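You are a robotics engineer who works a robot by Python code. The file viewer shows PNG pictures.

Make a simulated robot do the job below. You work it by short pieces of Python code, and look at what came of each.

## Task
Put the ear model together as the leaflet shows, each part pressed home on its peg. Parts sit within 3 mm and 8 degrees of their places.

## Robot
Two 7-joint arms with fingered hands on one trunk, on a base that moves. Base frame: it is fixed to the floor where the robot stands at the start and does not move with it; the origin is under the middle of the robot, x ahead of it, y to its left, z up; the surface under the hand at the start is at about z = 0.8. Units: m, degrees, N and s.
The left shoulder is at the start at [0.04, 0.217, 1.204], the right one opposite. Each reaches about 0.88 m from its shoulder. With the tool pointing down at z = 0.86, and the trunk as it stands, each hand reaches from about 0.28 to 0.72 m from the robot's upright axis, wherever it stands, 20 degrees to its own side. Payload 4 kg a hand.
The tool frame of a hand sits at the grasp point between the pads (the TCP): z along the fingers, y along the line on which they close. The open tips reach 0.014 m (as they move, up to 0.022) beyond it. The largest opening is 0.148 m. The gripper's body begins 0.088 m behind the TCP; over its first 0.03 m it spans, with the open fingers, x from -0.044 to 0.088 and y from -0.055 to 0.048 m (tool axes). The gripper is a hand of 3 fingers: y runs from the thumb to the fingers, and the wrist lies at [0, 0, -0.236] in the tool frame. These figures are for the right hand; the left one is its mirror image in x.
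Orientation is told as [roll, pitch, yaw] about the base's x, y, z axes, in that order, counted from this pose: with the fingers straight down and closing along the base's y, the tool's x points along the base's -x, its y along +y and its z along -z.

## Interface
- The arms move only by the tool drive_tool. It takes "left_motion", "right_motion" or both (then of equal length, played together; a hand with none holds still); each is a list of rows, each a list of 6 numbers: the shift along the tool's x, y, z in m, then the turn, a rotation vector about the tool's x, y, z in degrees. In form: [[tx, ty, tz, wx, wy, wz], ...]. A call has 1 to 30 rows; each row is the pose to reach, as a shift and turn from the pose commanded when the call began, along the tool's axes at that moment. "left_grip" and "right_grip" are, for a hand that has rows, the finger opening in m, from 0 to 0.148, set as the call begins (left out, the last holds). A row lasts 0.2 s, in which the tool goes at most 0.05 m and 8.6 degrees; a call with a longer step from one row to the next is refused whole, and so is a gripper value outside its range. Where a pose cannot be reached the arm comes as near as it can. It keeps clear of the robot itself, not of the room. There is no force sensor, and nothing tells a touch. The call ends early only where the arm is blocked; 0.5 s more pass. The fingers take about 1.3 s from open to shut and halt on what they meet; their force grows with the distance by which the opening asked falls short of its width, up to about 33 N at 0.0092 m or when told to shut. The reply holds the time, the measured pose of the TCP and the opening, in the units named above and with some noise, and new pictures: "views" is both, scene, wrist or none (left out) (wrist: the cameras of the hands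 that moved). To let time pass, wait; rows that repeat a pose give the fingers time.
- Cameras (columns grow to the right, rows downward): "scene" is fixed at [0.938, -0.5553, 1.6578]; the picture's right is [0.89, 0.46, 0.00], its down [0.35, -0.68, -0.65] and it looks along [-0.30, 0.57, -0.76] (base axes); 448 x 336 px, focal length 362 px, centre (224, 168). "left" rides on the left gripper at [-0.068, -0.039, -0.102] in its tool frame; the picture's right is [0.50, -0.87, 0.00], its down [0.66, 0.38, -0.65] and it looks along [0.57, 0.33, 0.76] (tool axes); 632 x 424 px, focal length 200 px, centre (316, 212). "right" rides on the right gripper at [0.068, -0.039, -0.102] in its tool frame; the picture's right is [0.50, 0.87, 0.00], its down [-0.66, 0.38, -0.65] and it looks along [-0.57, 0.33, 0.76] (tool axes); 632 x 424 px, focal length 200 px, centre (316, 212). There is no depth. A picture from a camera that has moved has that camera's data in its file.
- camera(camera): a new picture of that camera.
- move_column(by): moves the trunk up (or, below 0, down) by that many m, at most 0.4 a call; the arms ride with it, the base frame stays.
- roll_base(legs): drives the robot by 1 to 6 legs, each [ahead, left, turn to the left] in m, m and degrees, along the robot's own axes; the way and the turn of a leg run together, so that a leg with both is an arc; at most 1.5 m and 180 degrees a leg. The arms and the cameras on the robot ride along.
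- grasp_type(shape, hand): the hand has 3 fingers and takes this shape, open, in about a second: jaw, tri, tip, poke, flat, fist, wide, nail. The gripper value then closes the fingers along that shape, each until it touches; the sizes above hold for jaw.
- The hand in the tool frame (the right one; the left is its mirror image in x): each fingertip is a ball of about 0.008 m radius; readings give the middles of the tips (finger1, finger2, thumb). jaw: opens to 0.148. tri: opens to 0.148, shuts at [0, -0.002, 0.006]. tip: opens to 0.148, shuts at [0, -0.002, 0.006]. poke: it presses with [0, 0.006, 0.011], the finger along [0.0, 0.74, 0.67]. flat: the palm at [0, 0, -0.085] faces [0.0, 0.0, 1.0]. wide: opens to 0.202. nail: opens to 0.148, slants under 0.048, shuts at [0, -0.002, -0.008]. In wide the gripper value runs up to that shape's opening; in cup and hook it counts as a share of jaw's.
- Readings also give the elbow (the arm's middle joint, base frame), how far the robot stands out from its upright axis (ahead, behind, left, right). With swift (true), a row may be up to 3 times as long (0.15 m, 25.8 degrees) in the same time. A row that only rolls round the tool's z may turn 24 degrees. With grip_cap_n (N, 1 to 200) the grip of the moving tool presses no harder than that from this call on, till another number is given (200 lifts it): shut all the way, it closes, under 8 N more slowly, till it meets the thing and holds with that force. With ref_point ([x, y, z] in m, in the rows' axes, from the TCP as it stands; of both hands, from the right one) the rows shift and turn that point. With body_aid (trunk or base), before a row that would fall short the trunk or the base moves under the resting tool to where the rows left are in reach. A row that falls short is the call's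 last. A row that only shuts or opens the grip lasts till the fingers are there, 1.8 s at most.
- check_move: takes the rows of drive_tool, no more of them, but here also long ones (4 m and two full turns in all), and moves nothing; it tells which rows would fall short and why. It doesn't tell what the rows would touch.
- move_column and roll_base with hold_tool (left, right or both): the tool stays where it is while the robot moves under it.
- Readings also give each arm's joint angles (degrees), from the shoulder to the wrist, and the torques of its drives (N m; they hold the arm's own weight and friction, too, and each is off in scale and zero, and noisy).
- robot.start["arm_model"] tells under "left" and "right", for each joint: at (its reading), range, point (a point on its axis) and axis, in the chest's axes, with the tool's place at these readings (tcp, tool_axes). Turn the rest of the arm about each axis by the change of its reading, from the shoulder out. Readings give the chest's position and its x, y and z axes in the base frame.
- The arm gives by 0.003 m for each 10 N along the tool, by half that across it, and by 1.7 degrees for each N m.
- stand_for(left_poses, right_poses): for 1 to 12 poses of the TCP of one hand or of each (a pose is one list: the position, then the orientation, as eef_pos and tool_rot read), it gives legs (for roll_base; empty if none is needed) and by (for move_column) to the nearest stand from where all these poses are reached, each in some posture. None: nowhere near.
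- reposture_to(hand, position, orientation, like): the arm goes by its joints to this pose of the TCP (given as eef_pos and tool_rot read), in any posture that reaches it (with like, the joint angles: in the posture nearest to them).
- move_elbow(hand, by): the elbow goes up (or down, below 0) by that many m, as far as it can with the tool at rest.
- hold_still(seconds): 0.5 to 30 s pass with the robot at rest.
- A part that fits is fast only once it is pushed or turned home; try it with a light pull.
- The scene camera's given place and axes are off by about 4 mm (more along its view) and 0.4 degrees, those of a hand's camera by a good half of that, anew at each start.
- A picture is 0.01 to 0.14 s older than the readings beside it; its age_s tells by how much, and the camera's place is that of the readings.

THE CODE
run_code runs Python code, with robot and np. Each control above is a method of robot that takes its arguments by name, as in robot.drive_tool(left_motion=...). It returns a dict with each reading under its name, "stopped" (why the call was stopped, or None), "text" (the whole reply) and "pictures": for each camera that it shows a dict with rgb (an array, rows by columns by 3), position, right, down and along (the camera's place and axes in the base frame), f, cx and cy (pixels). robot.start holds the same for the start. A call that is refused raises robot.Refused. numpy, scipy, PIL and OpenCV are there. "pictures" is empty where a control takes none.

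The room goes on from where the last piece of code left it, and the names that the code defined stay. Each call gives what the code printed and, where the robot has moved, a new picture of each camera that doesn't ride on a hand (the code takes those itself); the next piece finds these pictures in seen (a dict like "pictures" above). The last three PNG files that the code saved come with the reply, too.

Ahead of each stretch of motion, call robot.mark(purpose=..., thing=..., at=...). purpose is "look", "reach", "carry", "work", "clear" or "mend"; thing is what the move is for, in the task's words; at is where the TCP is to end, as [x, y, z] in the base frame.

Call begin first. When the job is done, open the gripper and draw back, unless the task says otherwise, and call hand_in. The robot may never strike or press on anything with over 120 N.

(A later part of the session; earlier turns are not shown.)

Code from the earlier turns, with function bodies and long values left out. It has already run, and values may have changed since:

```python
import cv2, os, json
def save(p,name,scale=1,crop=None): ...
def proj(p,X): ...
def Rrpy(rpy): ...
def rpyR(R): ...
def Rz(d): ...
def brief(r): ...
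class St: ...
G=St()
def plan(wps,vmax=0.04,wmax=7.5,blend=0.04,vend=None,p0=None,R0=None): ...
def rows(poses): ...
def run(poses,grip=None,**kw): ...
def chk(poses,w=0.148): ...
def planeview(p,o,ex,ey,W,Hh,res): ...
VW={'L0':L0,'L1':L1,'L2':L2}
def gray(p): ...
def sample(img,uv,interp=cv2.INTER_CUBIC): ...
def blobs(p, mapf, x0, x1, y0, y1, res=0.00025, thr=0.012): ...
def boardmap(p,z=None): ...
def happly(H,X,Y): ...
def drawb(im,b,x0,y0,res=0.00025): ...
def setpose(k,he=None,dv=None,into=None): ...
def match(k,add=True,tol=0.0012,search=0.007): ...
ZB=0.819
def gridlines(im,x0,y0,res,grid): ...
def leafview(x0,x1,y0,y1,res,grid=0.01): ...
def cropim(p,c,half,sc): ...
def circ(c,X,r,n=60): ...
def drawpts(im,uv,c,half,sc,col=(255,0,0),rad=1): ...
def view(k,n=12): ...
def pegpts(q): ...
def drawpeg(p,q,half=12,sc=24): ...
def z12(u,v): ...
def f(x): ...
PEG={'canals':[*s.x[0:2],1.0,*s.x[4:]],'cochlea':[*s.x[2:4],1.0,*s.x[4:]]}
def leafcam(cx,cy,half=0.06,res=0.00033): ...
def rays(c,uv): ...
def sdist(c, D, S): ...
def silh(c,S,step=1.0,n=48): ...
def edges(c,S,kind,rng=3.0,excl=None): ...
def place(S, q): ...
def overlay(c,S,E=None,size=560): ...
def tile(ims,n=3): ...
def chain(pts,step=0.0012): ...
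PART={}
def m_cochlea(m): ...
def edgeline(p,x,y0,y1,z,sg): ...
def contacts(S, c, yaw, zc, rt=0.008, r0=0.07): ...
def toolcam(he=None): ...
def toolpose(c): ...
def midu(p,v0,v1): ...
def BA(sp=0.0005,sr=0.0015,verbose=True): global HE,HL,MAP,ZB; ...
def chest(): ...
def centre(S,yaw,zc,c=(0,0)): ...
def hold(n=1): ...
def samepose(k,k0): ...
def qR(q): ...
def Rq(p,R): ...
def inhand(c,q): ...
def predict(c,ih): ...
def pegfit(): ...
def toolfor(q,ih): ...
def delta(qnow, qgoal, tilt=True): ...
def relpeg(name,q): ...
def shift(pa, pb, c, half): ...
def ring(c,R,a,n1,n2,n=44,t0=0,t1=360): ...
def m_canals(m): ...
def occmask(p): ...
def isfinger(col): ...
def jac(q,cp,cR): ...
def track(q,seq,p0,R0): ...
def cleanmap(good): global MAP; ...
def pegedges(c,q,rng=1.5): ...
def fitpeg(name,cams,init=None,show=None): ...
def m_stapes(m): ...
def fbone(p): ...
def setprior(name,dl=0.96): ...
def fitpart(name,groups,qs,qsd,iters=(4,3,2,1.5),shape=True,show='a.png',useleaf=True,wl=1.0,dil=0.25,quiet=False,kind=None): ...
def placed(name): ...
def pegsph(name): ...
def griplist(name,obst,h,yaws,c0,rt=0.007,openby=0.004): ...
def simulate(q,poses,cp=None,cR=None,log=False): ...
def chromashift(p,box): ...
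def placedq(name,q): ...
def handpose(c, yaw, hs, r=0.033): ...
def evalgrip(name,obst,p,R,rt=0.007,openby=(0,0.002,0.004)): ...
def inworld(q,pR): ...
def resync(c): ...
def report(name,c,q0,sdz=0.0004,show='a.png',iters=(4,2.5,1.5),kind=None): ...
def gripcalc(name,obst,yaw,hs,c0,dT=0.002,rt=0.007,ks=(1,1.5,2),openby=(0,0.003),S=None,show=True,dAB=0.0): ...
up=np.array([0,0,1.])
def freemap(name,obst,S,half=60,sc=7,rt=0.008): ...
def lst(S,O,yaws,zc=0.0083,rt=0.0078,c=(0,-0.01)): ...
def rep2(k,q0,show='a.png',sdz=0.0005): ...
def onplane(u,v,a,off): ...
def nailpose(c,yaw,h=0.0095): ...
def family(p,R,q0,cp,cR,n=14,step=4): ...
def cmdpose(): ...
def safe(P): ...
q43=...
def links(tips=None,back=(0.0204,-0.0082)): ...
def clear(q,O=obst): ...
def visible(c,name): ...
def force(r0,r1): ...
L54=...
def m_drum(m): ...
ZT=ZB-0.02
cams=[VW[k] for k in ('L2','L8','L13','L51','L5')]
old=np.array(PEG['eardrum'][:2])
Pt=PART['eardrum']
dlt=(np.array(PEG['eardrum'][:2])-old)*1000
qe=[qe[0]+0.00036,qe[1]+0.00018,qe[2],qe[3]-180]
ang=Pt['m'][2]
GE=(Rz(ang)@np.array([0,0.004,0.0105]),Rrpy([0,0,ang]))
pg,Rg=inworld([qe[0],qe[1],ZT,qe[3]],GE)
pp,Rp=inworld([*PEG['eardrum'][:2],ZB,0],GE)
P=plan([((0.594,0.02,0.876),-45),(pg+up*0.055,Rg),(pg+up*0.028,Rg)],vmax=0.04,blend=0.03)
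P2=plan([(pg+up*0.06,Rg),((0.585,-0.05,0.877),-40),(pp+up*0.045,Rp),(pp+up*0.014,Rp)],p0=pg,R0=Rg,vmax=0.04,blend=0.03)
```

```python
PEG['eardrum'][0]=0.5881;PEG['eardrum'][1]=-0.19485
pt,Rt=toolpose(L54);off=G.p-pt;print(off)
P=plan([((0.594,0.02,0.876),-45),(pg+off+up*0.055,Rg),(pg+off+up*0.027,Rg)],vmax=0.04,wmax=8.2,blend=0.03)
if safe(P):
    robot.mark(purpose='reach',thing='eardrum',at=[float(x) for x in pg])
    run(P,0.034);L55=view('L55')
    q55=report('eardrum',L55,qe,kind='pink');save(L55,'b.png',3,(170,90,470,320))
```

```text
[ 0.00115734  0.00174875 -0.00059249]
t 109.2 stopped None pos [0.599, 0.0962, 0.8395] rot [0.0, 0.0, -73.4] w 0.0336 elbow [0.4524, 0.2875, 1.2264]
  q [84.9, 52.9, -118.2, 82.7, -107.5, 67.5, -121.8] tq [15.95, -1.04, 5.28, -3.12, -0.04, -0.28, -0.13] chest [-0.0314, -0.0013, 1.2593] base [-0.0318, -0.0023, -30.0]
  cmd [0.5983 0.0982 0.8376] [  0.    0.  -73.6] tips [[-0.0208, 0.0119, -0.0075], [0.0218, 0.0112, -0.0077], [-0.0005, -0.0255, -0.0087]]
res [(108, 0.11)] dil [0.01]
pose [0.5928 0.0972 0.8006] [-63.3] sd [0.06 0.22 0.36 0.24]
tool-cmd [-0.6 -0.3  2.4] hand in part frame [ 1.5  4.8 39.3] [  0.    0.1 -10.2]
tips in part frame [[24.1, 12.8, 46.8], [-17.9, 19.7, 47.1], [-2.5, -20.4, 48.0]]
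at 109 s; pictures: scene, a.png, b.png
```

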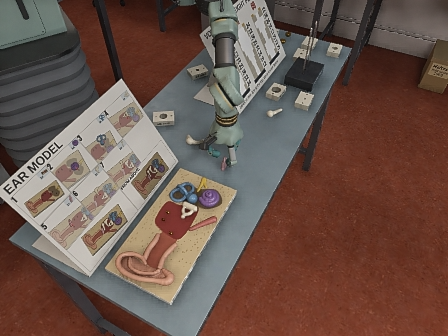

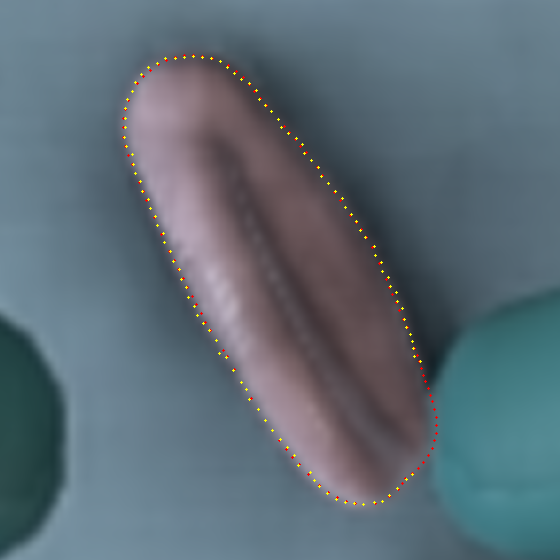

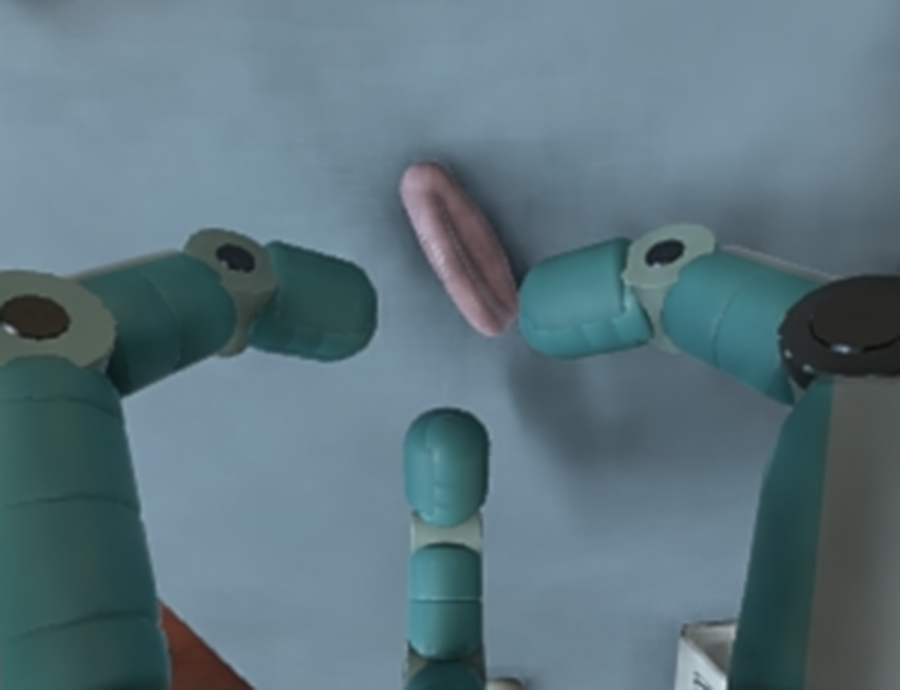

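```python
pt,Rt=toolpose(L55);pg,Rg=inworld(q55,GE);d=pg-pt;print(np.round(d*1000,1))
P=plan([(G.p+np.r_[d[:2],-0.008],G.R),(G.p+d,G.R)],vmax=0.012,blend=0.004)
if safe(P):
    run(P);L56=view('L56');q56=report('eardrum',L56,q55,kind='pink',show='c.png')
```

```text
[ -1.2   0.3 -28.8]
t 110.7 stopped None pos [0.5965, 0.096, 0.8095] rot [0.0, 0.0, -73.4] w 0.0336 elbow [0.4555, 0.2766, 1.2065]
  q [80.8, 51.3, -117.5, 79.6, -107.2, 64.2, -121.3] tq [16.1, -0.49, 5.39, -2.99, 0.0, -0.28, -0.09] chest [-0.0314, -0.0013, 1.2593] base [-0.0318, -0.0022, -30.0]
  cmd [0.5972 0.0985 0.8087] [  0.    0.  -73.6] tips [[-0.0208, 0.0119, -0.0075], [0.0218, 0.0112, -0.0077], [-0.0005, -0.0255, -0.0087]]
res [(108, 0.12)] dil [0.14]
pose [0.5935 0.0967 0.8011] [-63.8] sd [0.06 0.26 0.34 0.2 ]
tool-cmd [-0.3 -1.9  2.5] hand in part frame [ 1.5  2.9 10.2] [-0.1 -0.  -9.6]
tips in part frame [[24.0, 11.2, 17.6], [-18.1, 17.6, 17.8], [-2.3, -22.3, 18.9]]
at 111 s; pictures: scene, c.png
```

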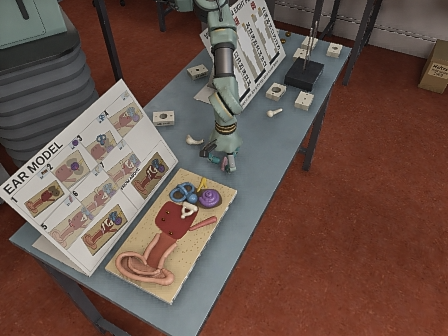

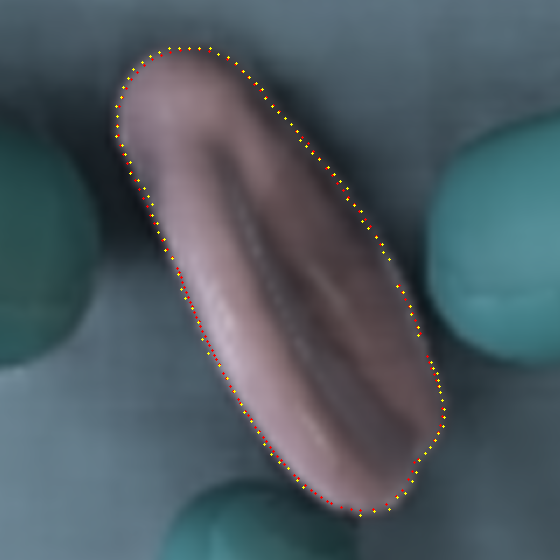

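```python
run(hold(1),0.0,grip_cap_n=8)
L57=view('L57');q57=report('eardrum',L57,list(q56)+[0,0],sdz=0.0006,kind='pink',iters=(5,3,2,1.5));save(L57,'b.png',4,(220,130,420,290))
```

```text
t 112.6 stopped None pos [0.5965, 0.0961, 0.811] rot [0.0, -0.1, -73.4] w 0.0074 elbow [0.4552, 0.28, 1.2063]
  q [80.9, 51.3, -117.4, 79.7, -107.1, 64.3, -121.3] tq [15.52, 0.04, 4.87, -2.81, -0.19, -0.24, 0.03] chest [-0.0314, -0.0013, 1.2593] base [-0.0318, -0.0022, -30.0]
  cmd [0.5972 0.0985 0.8087] [  0.    0.  -73.6] tips [[-0.0057, 0.0034, -0.0076], [0.0065, 0.0046, -0.0076], [-0.0001, -0.0157, -0.0078]]
res [(57, 0.11)] dil [-0.13]
pose [0.5912 0.0933 0.8014] [-62.7   0.3  -0. ] sd [0.22 0.41 0.48 0.5  0.84 1.14]
tool-cmd [-0.3 -3.4  3. ] hand in part frame [ 0.9  5.9 10.3] [ -0.1  -0.3 -10.8]
tips in part frame [[7.1, 8.2, 17.9], [-4.6, 11.6, 17.9], [-2.0, -9.5, 18.1]]
at 113 s; pictures: scene, a.png, b.png
```

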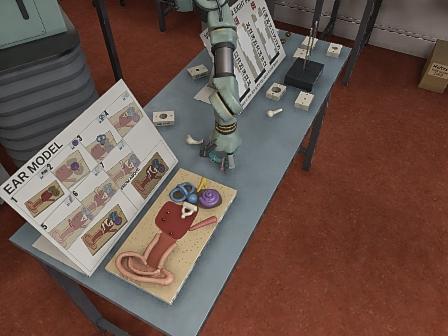

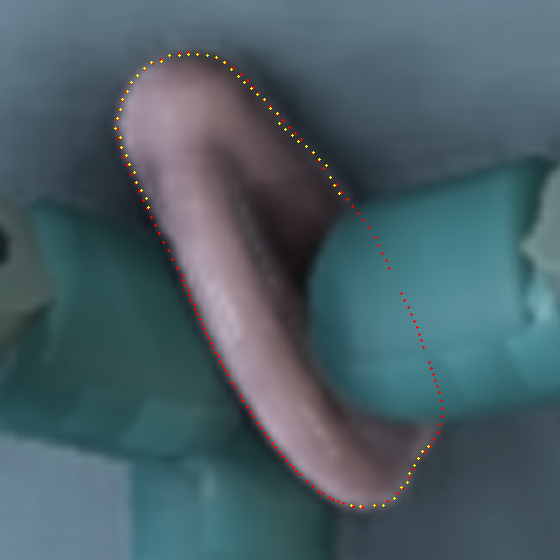

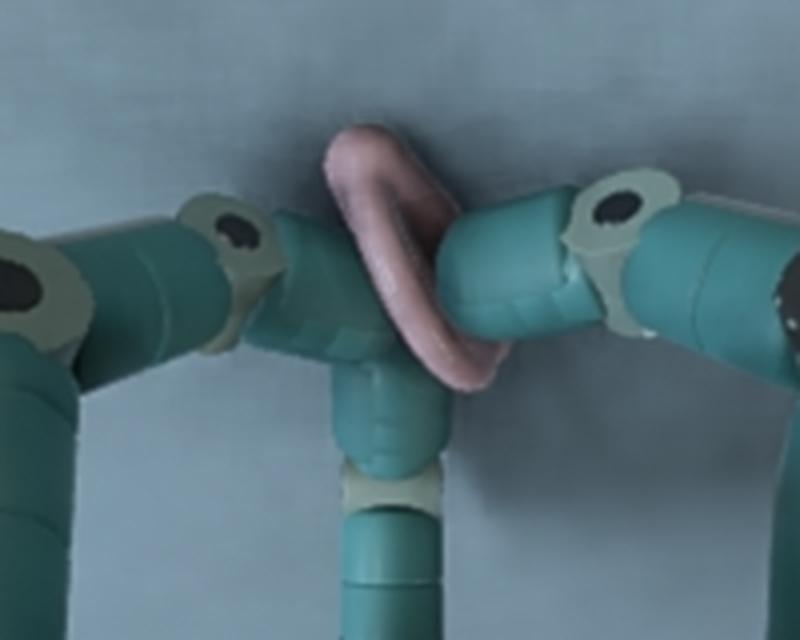

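```python
IH=inhand(L57,q57);ex,ey=PEG['eardrum'][:2]
ph,Rh=toolfor([ex,ey,ZB+0.014,0,0,0],IH);ph=ph+[0.001,0.003,-0.0015];print(ph,rpyR(Rh))
P=plan([(G.p+up*0.008,G.R),(G.p+up*0.06+[0,-0.005,0],G.R),((0.585,-0.05,0.880),-42),(ph+up*0.032,Rh),(ph,Rh)],vmax=0.04,blend=0.03)
print(len(P),np.round([p[2] for p,R in P],3))
if safe(P):
    robot.mark(purpose='carry',thing='eardrum',at=[float(x) for x in ph])
    run(P);L58=view('L58');match('L58');BA(verbose=False)
    qp=predict(L58,IH);print('pred',relpeg('eardrum',qp))
    q58=report('eardrum',L58,qp,sdz=0.0008,kind='pink_red',iters=(3,2,1.5));print(relpeg('eardrum',q58),ZB);save(L58,'b.png',3,(170,90,470,320))
```

```text
[ 0.59002057 -0.18597051  0.84347535] [ -0.07218206  -0.3289282  -10.79338963]
12 [0.822 0.86  0.872 0.874 0.877 0.879 0.879 0.878 0.877 0.876 0.853 0.843]
t 115.6 stopped None pos [0.5876, -0.1889, 0.8428] rot [-0.2, -0.4, -10.8] w 0.0056 elbow [0.4423, 0.0319, 1.1834]
  q [78.7, 12.0, -107.3, 44.4, -106.8, 80.2, -60.7] tq [22.49, -2.0, 4.5, -2.86, -0.17, -0.31, -0.06] chest [-0.0321, -0.002, 1.2589] base [-0.0318, -0.0022, -30.0]
  cmd [ 0.59   -0.186   0.8435] [ -0.1  -0.3 -10.8] tips [[-0.0048, 0.004, -0.009], [0.0064, 0.0041, -0.0086], [-0.0002, -0.0137, -0.0082]]
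L58 blobs 72 matched 64 shift [-0.0005 -0.    ]
pred [-0.9   0.52 12.74 -0.06 -0.17 -0.08]
res [(55, 0.06)] dil [-0.1]
pose [ 0.5878 -0.1946  0.8338] [ 1.1 -0.6  0.5] sd [0.43 0.35 0.57 0.6  1.27 1.26]
tool-cmd [-1.9 -2.4  0.1] hand in part frame [0.4 6.1 9.9] [  0.5  -0.8 -12. ]
tips in part frame [[5.8, 9.0, 19.0], [-5.1, 11.4, 18.5], [-2.4, -7.4, 18.0]]
[-0.34  0.21 13.18  1.14 -0.61  0.47] 0.8205781037405803
at 116 s; pictures: scene, a.png, b.png
```

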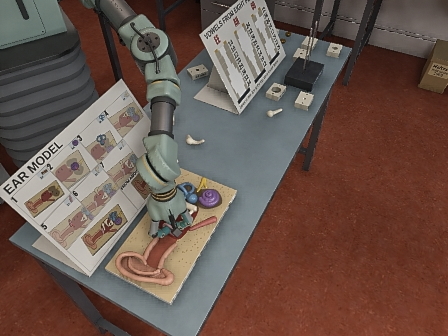

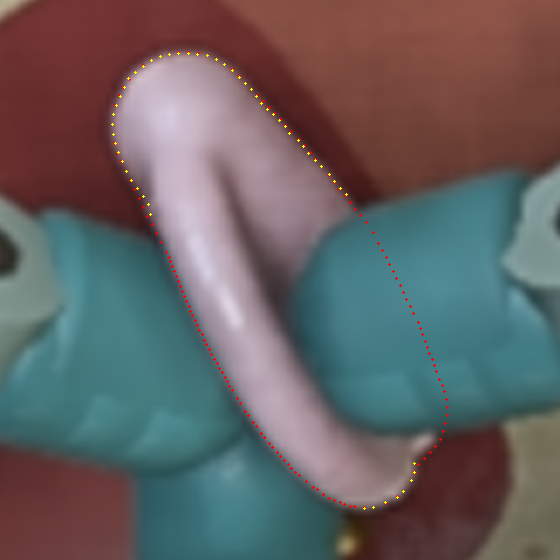

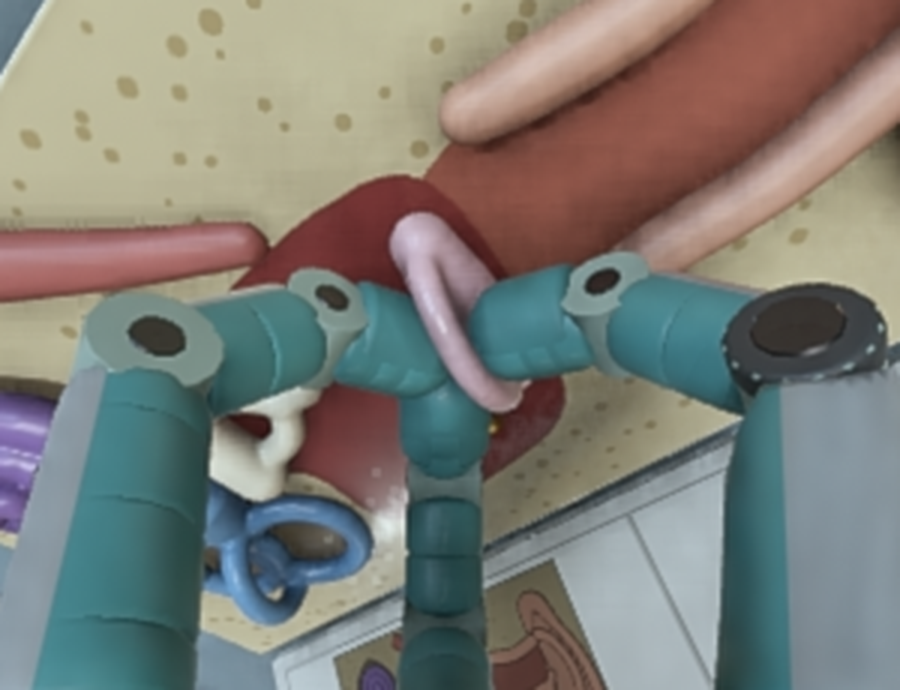

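```python
qn=(np.array(q58)*2+np.array(qp))/3;IH=inhand(L58,qn)
pc,Rc=delta(qn,[ex,ey,ZB+0.0025,0,0,0]);pm=pc+up*0.006
P=plan([(pm,Rc),(pc,Rc)],vmax=0.004,blend=0.002)
if safe(P):
    r0=G.r;run(P);L59=view('L59');match('L59');BA(verbose=False)
    qp=predict(L59,IH);print('pred',relpeg('eardrum',qp),'force',force(r0,G.r))
    q59=report('eardrum',L59,qp,sdz=0.0008,kind='pink_red',iters=(3,2,1.5));print(relpeg('eardrum',q59),ZB)
```

```text
t 117.1 stopped None pos [0.5893, -0.189, 0.835] rot [0.5, -0.2, -11.3] w 0.0056 elbow [0.4327, 0.0238, 1.1737]
  q [77.6, 10.2, -107.6, 40.9, -106.6, 80.3, -62.9] tq [22.36, -2.41, 4.19, -3.32, 0.17, -0.23, -0.16] chest [-0.0321, -0.002, 1.2589] base [-0.0318, -0.0022, -30.0]
  cmd [ 0.5906 -0.1864  0.833 ] [  0.4  -0.5 -11.5] tips [[-0.0048, 0.004, -0.009], [0.0064, 0.0041, -0.0086], [-0.0002, -0.0137, -0.0082]]
L59 blobs 70 matched 64 shift [-0.0005  0.0005]
pred [ 0.19 -0.8   4.18  0.26  0.22  0.24] force 0.3
res [(54, 0.05)] dil [-0.21]
pose [ 0.5885 -0.1957  0.8248] [0.7 0.  0.8] sd [0.43 0.36 0.57 0.57 1.26 1.22]
tool-cmd [-1.7 -3.3  1.8] hand in part frame [ 0.3  6.  10. ] [  0.6  -1.1 -12. ]
tips in part frame [[5.6, 8.8, 19.1], [-5.3, 11.3, 18.5], [-2.6, -7.5, 18.0]]
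[ 0.44 -0.81  4.3   0.67  0.    0.78] 0.8205510144752911
at 117 s; pictures: scene, a.png
```

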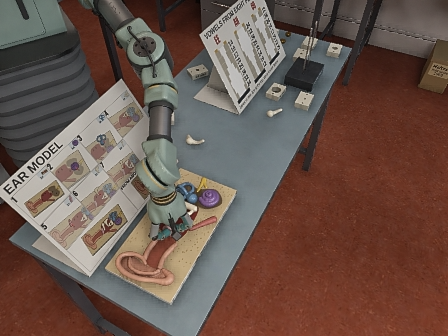

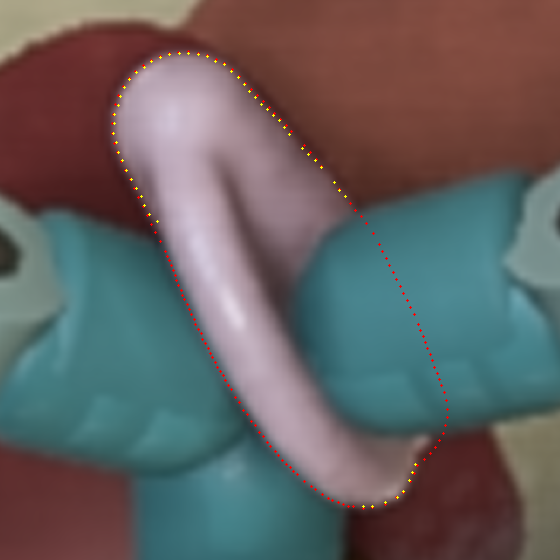

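```python
p0=G.p+[-0.0003,0.0008,0]
P=[(p0-up*d,G.R) for d in (0.0015,0.004,0.0065,0.009,0.0105)]
robot.mark(purpose='work',thing='eardrum',at=[ex,ey+0.006,ZB+0.010])
run(P);L60=view('L60');match('L60');BA(verbose=False)
qp=predict(L60,IH);print('pred',relpeg('eardrum',qp),'force',force(r0,G.r))
q60=report('eardrum',L60,qp,sdz=0.0015,kind='pink_red',iters=(3,2,1.5));print(relpeg('eardrum',q60),ZB)
```

```text
t 118.5 stopped None pos [0.5907, -0.1901, 0.8288] rot [0.2, -0.2, -11.3] w 0.0075 elbow [0.4304, 0.0209, 1.1688]
  q [77.0, 9.9, -107.3, 39.7, -106.3, 79.9, -63.6] tq [15.22, -2.25, 2.18, -3.28, -0.32, -1.12, -0.15] chest [-0.0323, -0.0019, 1.259] base [-0.0316, -0.0023, -30.0]
  cmd [ 0.5903 -0.1856  0.8225] [  0.4  -0.5 -11.5] tips [[-0.0044, 0.005, -0.0101], [0.0073, 0.0053, -0.0088], [-0.0004, -0.0136, -0.009]]
L60 blobs 72 matched 62 shift [-0.      0.0005]
pred [ 0.75 -1.17  0.01  0.24  0.01  0.28] force 12.2
res [(58, 0.09)] dil [-0.33]
pose [ 0.5893 -0.1956  0.8225] [-0.2  0.4  0.5] sd [0.47 0.41 0.7  0.53 1.22 1.02]
tool-cmd [-0.9 -4.4  8.2] hand in part frame [0.  5.7 8.2] [ -0.   -0.9 -11.2]
tips in part frame [[5.2, 9.7, 18.3], [-6.2, 12.3, 16.8], [-2.4, -7.7, 17.2]]
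[ 1.22 -0.74  1.86 -0.17  0.37  0.5 ] 0.8206207807815691
at 118 s; pictures: scene, a.png
```

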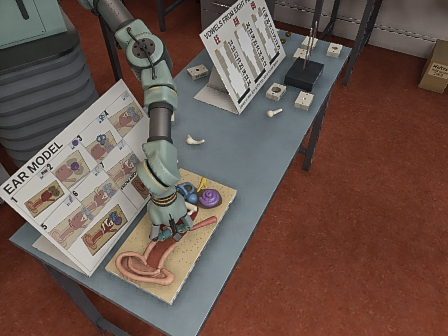

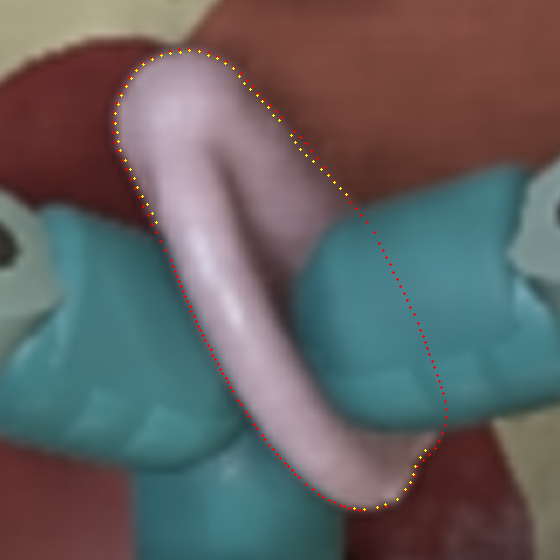

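```python
p0=G.p+[-0.0005,0.0008,0]
run([(p0-up*0.0015,G.R),(p0-up*0.0025,G.R)]);L61=view('L61');match('L61');BA(verbose=False)
qp=predict(L61,IH);print('pred',relpeg('eardrum',qp),'force',force(r0,G.r))
q61=report('eardrum',L61,qp,sdz=0.0015,kind='pink_red',iters=(3,2,1.5));print(relpeg('eardrum',q61),ZB)
```

```text
t 119.4 stopped None pos [0.5894, -0.1891, 0.8302] rot [0.1, -0.4, -11.3] w 0.0096 elbow [0.4323, 0.0212, 1.171]
  q [76.9, 9.9, -107.3, 39.8, -106.4, 79.6, -63.4] tq [12.63, -2.1, 1.02, -2.57, -0.3, -0.8, -0.1] chest [-0.0326, -0.0018, 1.259] base [-0.0317, -0.0022, -30.0]
  cmd [ 0.5898 -0.1848  0.82  ] [  0.4  -0.5 -11.5] tips [[-0.0057, 0.0047, -0.0106], [0.0076, 0.0052, -0.01], [-0.0006, -0.0138, -0.0104]]
L61 blobs 72 matched 65 shift [-0. -0.]
pred [ 0.78 -1.3  -0.83  0.22 -0.14  0.2 ] force 16.8
res [(58, 0.1)] dil [-0.31]
pose [ 0.5892 -0.1955  0.8223] [-0.1  0.6  0.6] sd [0.48 0.43 0.71 0.54 1.26 1.03]
tool-cmd [-0.3 -5.3  9.8] hand in part frame [0.2 5.4 7.5] [ -0.4  -1.2 -11.3]
tips in part frame [[6.5, 9.0, 18.2], [-6.4, 12.1, 17.3], [-2.1, -8.1, 18.0]]
[ 1.05 -0.6   1.66 -0.07  0.62  0.63] 0.8206470159582717
at 119 s; pictures: scene, a.png
```

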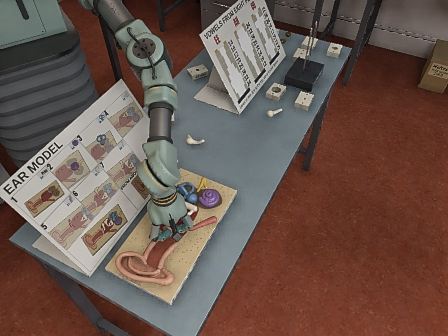

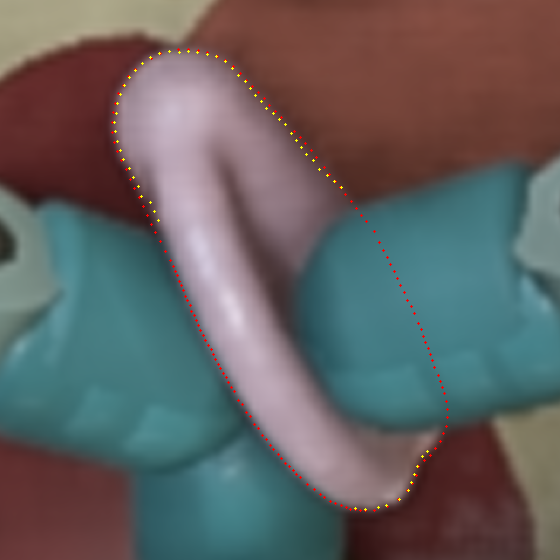

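```python
p1=np.array([0.5908,-0.1866,0.8340])
run([((G.p+p1)/2,G.R),(p1-up*0.002,G.R),(p1,G.R)]);L62=view('L62');match('L62');BA(verbose=False)
qp=predict(L62,IH);print('pred',relpeg('eardrum',qp),'force',force(r0,G.r))
q62=report('eardrum',L62,qp,sdz=0.0015,kind='pink_red',iters=(3,2,1.5));print(relpeg('eardrum',q62),ZB)
```

```text
t 120.3 stopped None pos [0.5899, -0.1885, 0.833] rot [0.5, -0.2, -11.4] w 0.0051 elbow [0.4323, 0.0234, 1.1727]
  q [77.4, 10.1, -107.6, 40.4, -106.5, 80.3, -63.2] tq [25.48, -3.11, 4.35, -3.14, 0.25, 0.19, -0.18] chest [-0.032, -0.0022, 1.2588] base [-0.032, -0.0022, -30.0]
  cmd [ 0.5908 -0.1866  0.834 ] [  0.4  -0.5 -11.5] tips [[-0.0061, 0.0042, -0.0089], [0.0059, 0.0036, -0.0077], [0.0001, -0.0131, -0.0079]]
L62 blobs 71 matched 65 shift [-0. -0.]
pred [ 0.4  -0.36  1.8   0.26  0.34  0.34] force -4.6
res [(57, 0.07)] dil [-0.34]
pose [ 0.5892 -0.1957  0.8225] [0.4 0.4 1. ] sd [0.52 0.41 0.72 0.58 1.23 1.31]
tool-cmd [-1.7 -2.6 -1.4] hand in part frame [-0.2  6.5 10.1] [  0.4  -1.3 -11.8]
tips in part frame [[6.4, 9.4, 19.1], [-5.4, 11.2, 17.6], [-3.2, -6.3, 17.9]]
[ 1.07 -0.83  1.79  0.44  0.4   1.04] 0.8206933405456971
at 120 s; pictures: scene, a.png
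```

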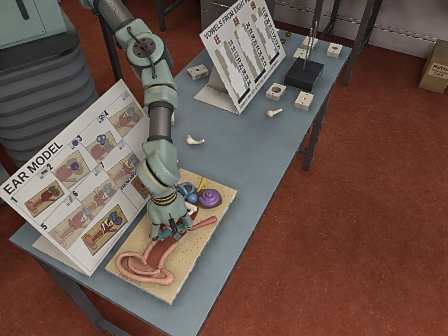

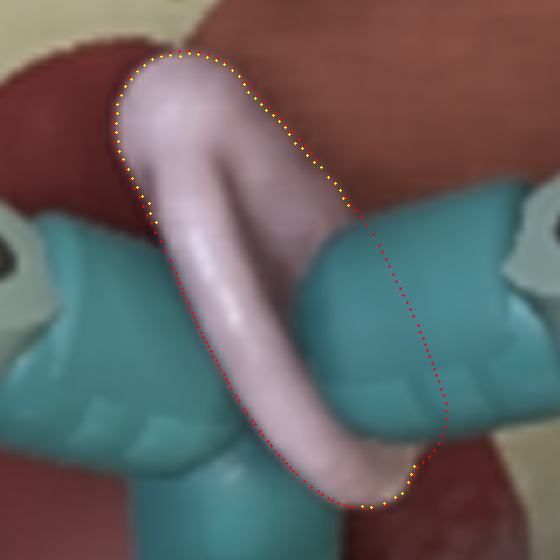

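```python
p1=G.p-up*0.0015;pe=p1+[-0.002,0.012,0.046]
P=[(p1,G.R)]*2+plan([(p1+up*0.028,G.R),(pe,G.R)],p0=p1,vmax=0.02,blend=0.01)
if safe(P):
    robot.mark(purpose='clear',thing='eardrum',at=[float(x) for x in pe])
    run(P,0.040);L63=view('L63');match('L63');BA(verbose=False)
    q63=report('eardrum',L63,[ex,ey,ZB,0,0,0],sdz=0.002,kind='pink_red',iters=(4,2,1.5));print(relpeg('eardrum',q63),ZB);save(L63,'b.png',3,(170,60,470,290))
```

```text
t 122.2 stopped None pos [0.5868, -0.1781, 0.8794] rot [0.5, -0.3, -11.4] w 0.0393 elbow [0.4545, 0.0508, 1.2097]
  q [83.2, 15.7, -108.3, 52.8, -107.4, 83.0, -58.2] tq [23.38, -1.09, 4.57, -2.91, 0.06, -0.13, -0.19] chest [-0.0321, -0.0021, 1.2589] base [-0.0318, -0.0023, -30.0]
  cmd [ 0.5888 -0.1746  0.8785] [  0.4  -0.5 -11.5] tips [[-0.0233, 0.0135, -0.0074], [0.0241, 0.014, -0.0071], [-0.0002, -0.0272, -0.0084]]
L63 blobs 72 matched 67 shift [-0. -0.]
res [(119, 0.06)] dil [-0.18]
pose [ 0.589  -0.1953  0.8223] [-0.1 -0.2  0.3] sd [0.45 0.26 1.11 0.23 0.53 0.97]
tool-cmd [-1.5 -3.8  0.9] hand in part frame [-2.  16.7 57.2] [  0.7  -0.7 -11.3]
tips in part frame [[23.3, 25.3, 65.0], [-23.0, 35.0, 64.1], [-7.3, -10.1, 65.2]]
[ 0.91 -0.42  1.65 -0.15 -0.22  0.33] 0.8206281162332334
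at 122 s; pictures: scene, a.png, b.png
```

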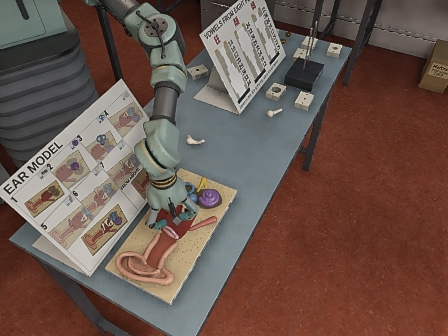

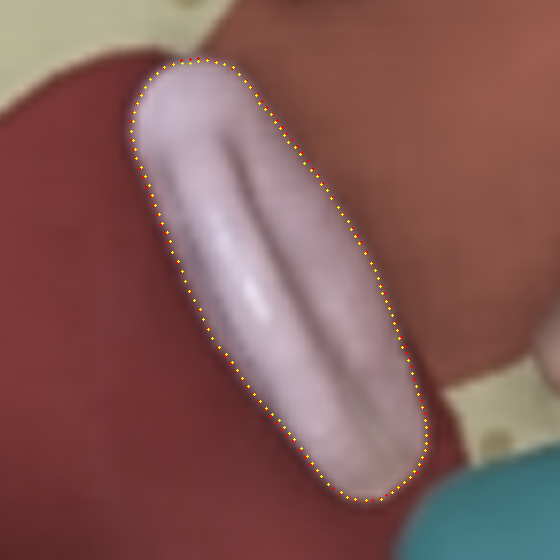

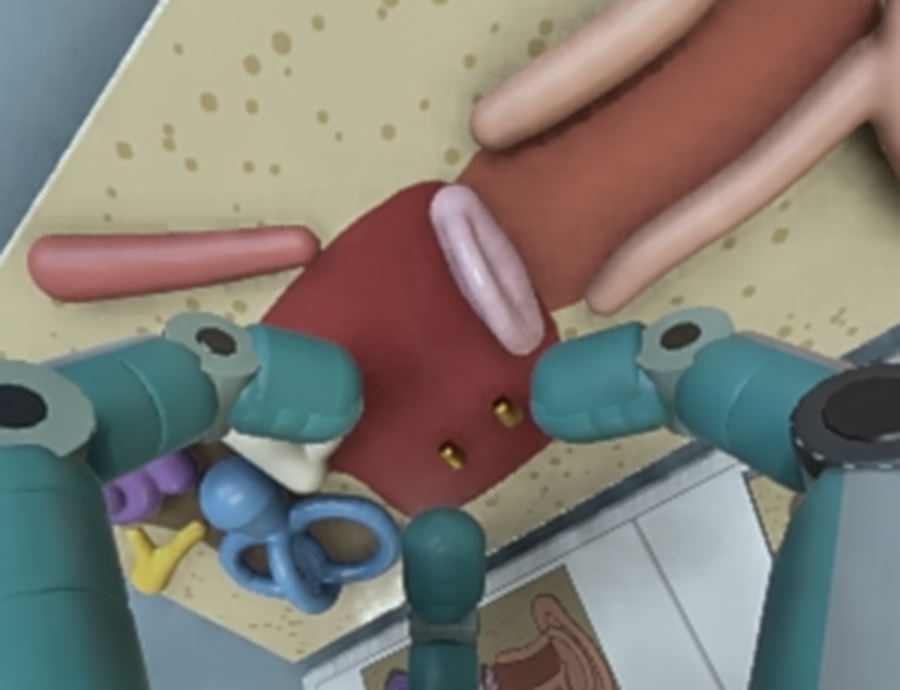

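```python
qear=q63
def gallery(E0,half=0.045,skip=(),maxd=0.3,name='a.png',cols=4):
    ims=[]
    for k,c in VW.items():
        if k in skip: continue
        d=(E0-c['position'])@c['along']
        if d<0.03 or np.linalg.norm(E0-c['position'])>maxd: continue
        uv=proj(c,E0)
        if not(25<uv[0]<607 and 25<uv[1]<399): continue
        h=half*200/d;im=cv2.resize(cropim(c,uv,h,160/h),(320,320));cv2.putText(im,k,(4,16),0,0.6,(255,255,0),1);ims.append(im)
    save(tile(ims,cols),name)
gallery(np.array([0.458,0.133,0.81]),skip=('L10','L11','L12','L18','L19','L20','L47','L48','L49','L52','L53','L7','L16','L57'),maxd=0.33,cols=5)
```

```text
at 122 s; pictures: a.png
```

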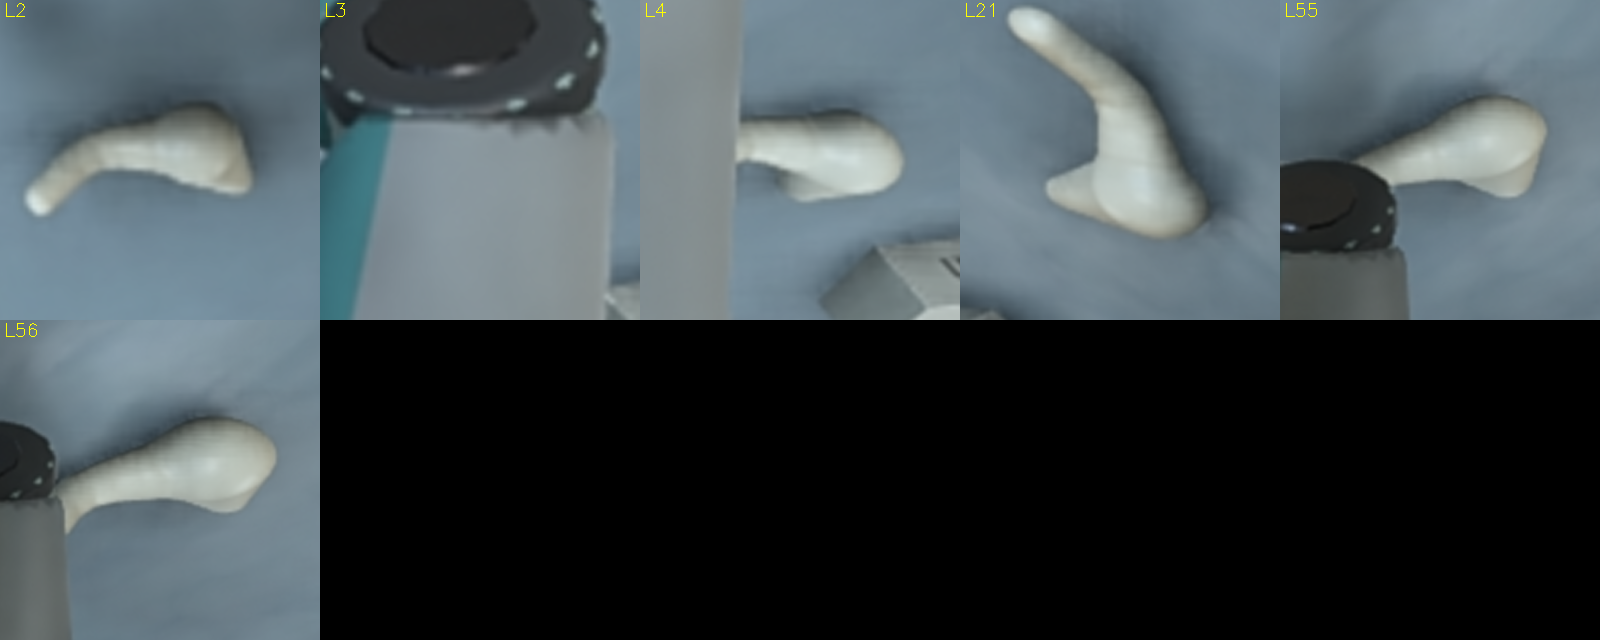

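```python
def m_incus(m):
    bx,by,bz,br,sx,sy,sz,sr,nx,ny,nz,nr,kx,ky,kz,kr,tx,ty,tz,tr=m
    return np.vstack([chain([[bx,by,bz,br],[sx,sy,sz,sr]],[24]),chain([[bx,by,bz,br],[nx,ny,nz,nr],[kx,ky,kz,kr],[tx,ty,tz,tr]],[12,14,18])])/1000
m0=np.array([0,0,7.5,11.5,-13,24,4.3,4.5,12,1,6,7.3,28,3,5.5,5.5,45,5,17,4.5])
sd=np.array([1,1,2,1,2,2,1.5,1,0.5,1,2,1,3,1,3,1,2,1.5,5,1.])
ix,iy=PEG['incus'][:2]
lc=leafcam(ix,iy,half=0.06)
PART['incus']=dict(fn=m_incus,m=m0.copy(),m0=m0,sd=sd,kind='bone',leaf=lc)
cams=[VW[k] for k in ('L2','L21','L55','L56','L4','L8','L54')]
for c in cams: c['occ']=occmask(c)
save(tile([overlay(c,place(m_incus(m0),[0.447,0.126,ZT,5]),size=400) for c in cams]+[overlay(lc,m_incus(m0),size=400)],4),'a.png')
```

```text
at 122 s; pictures: a.png
```

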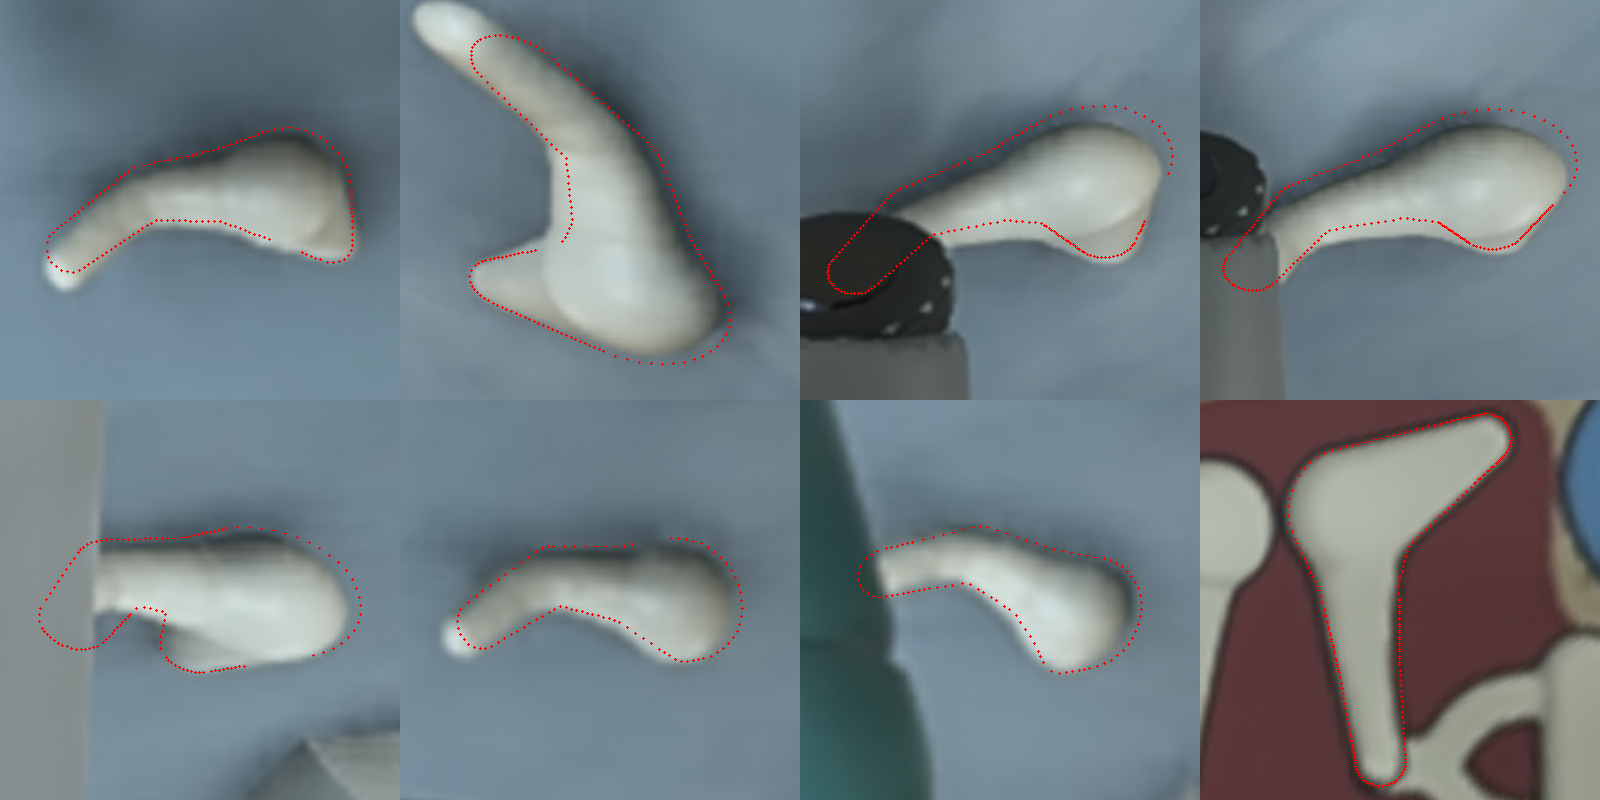

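```python
def lexcl(lc,f):
    def g(E):
        x=(E[:,1]-lc['cy'])*0.33;y=(E[:,0]-lc['cx'])*0.33;return f(x,y)
    return g
PART['incus']['excl']=lexcl(lc,lambda x,y:((x>40)&(y>5))|((np.abs(x)<6)&(y<-9)))
qi,qi2=fitpart('incus',[[VW[k] for k in ('L2','L21','L8','L54')],[VW[k] for k in ('L55','L56')]],[[0.449,0.129,ZT,5],[0.449,0.131,ZT,5]],[[0.01,0.01,0.0004,20],[0.01,0.01,0.001,20]],iters=(5,4,3,2,1.5))
```

```text
m [-0.2, 0.0, 8.4, 11.4, -12.3, 23.6, 4.0, 5.1, 11.3, 0.5, 6.7, 7.3, 28.2, 1.8, 5.2, 5.1, 44.8, 5.1, 16.5, 4.4] dl 0.63 z range [-0.003  0.021]
res [(141, 0.13), (103, 0.26), (151, 0.13), (83, 0.28), (60, 0.24), (90, 0.12), (112, 0.14)] dil [-0.29 -0.15 -0.42 -0.47 -0.24 -0.32]
pose [0.4489 0.1275 0.8007] [12.2] sd [0.21 0.17 0.35 0.36]
pose [0.4481 0.1293 0.801 ] [11.7] sd [0.41 0.33 0.46 0.39]
at 122 s; pictures: a.png
```

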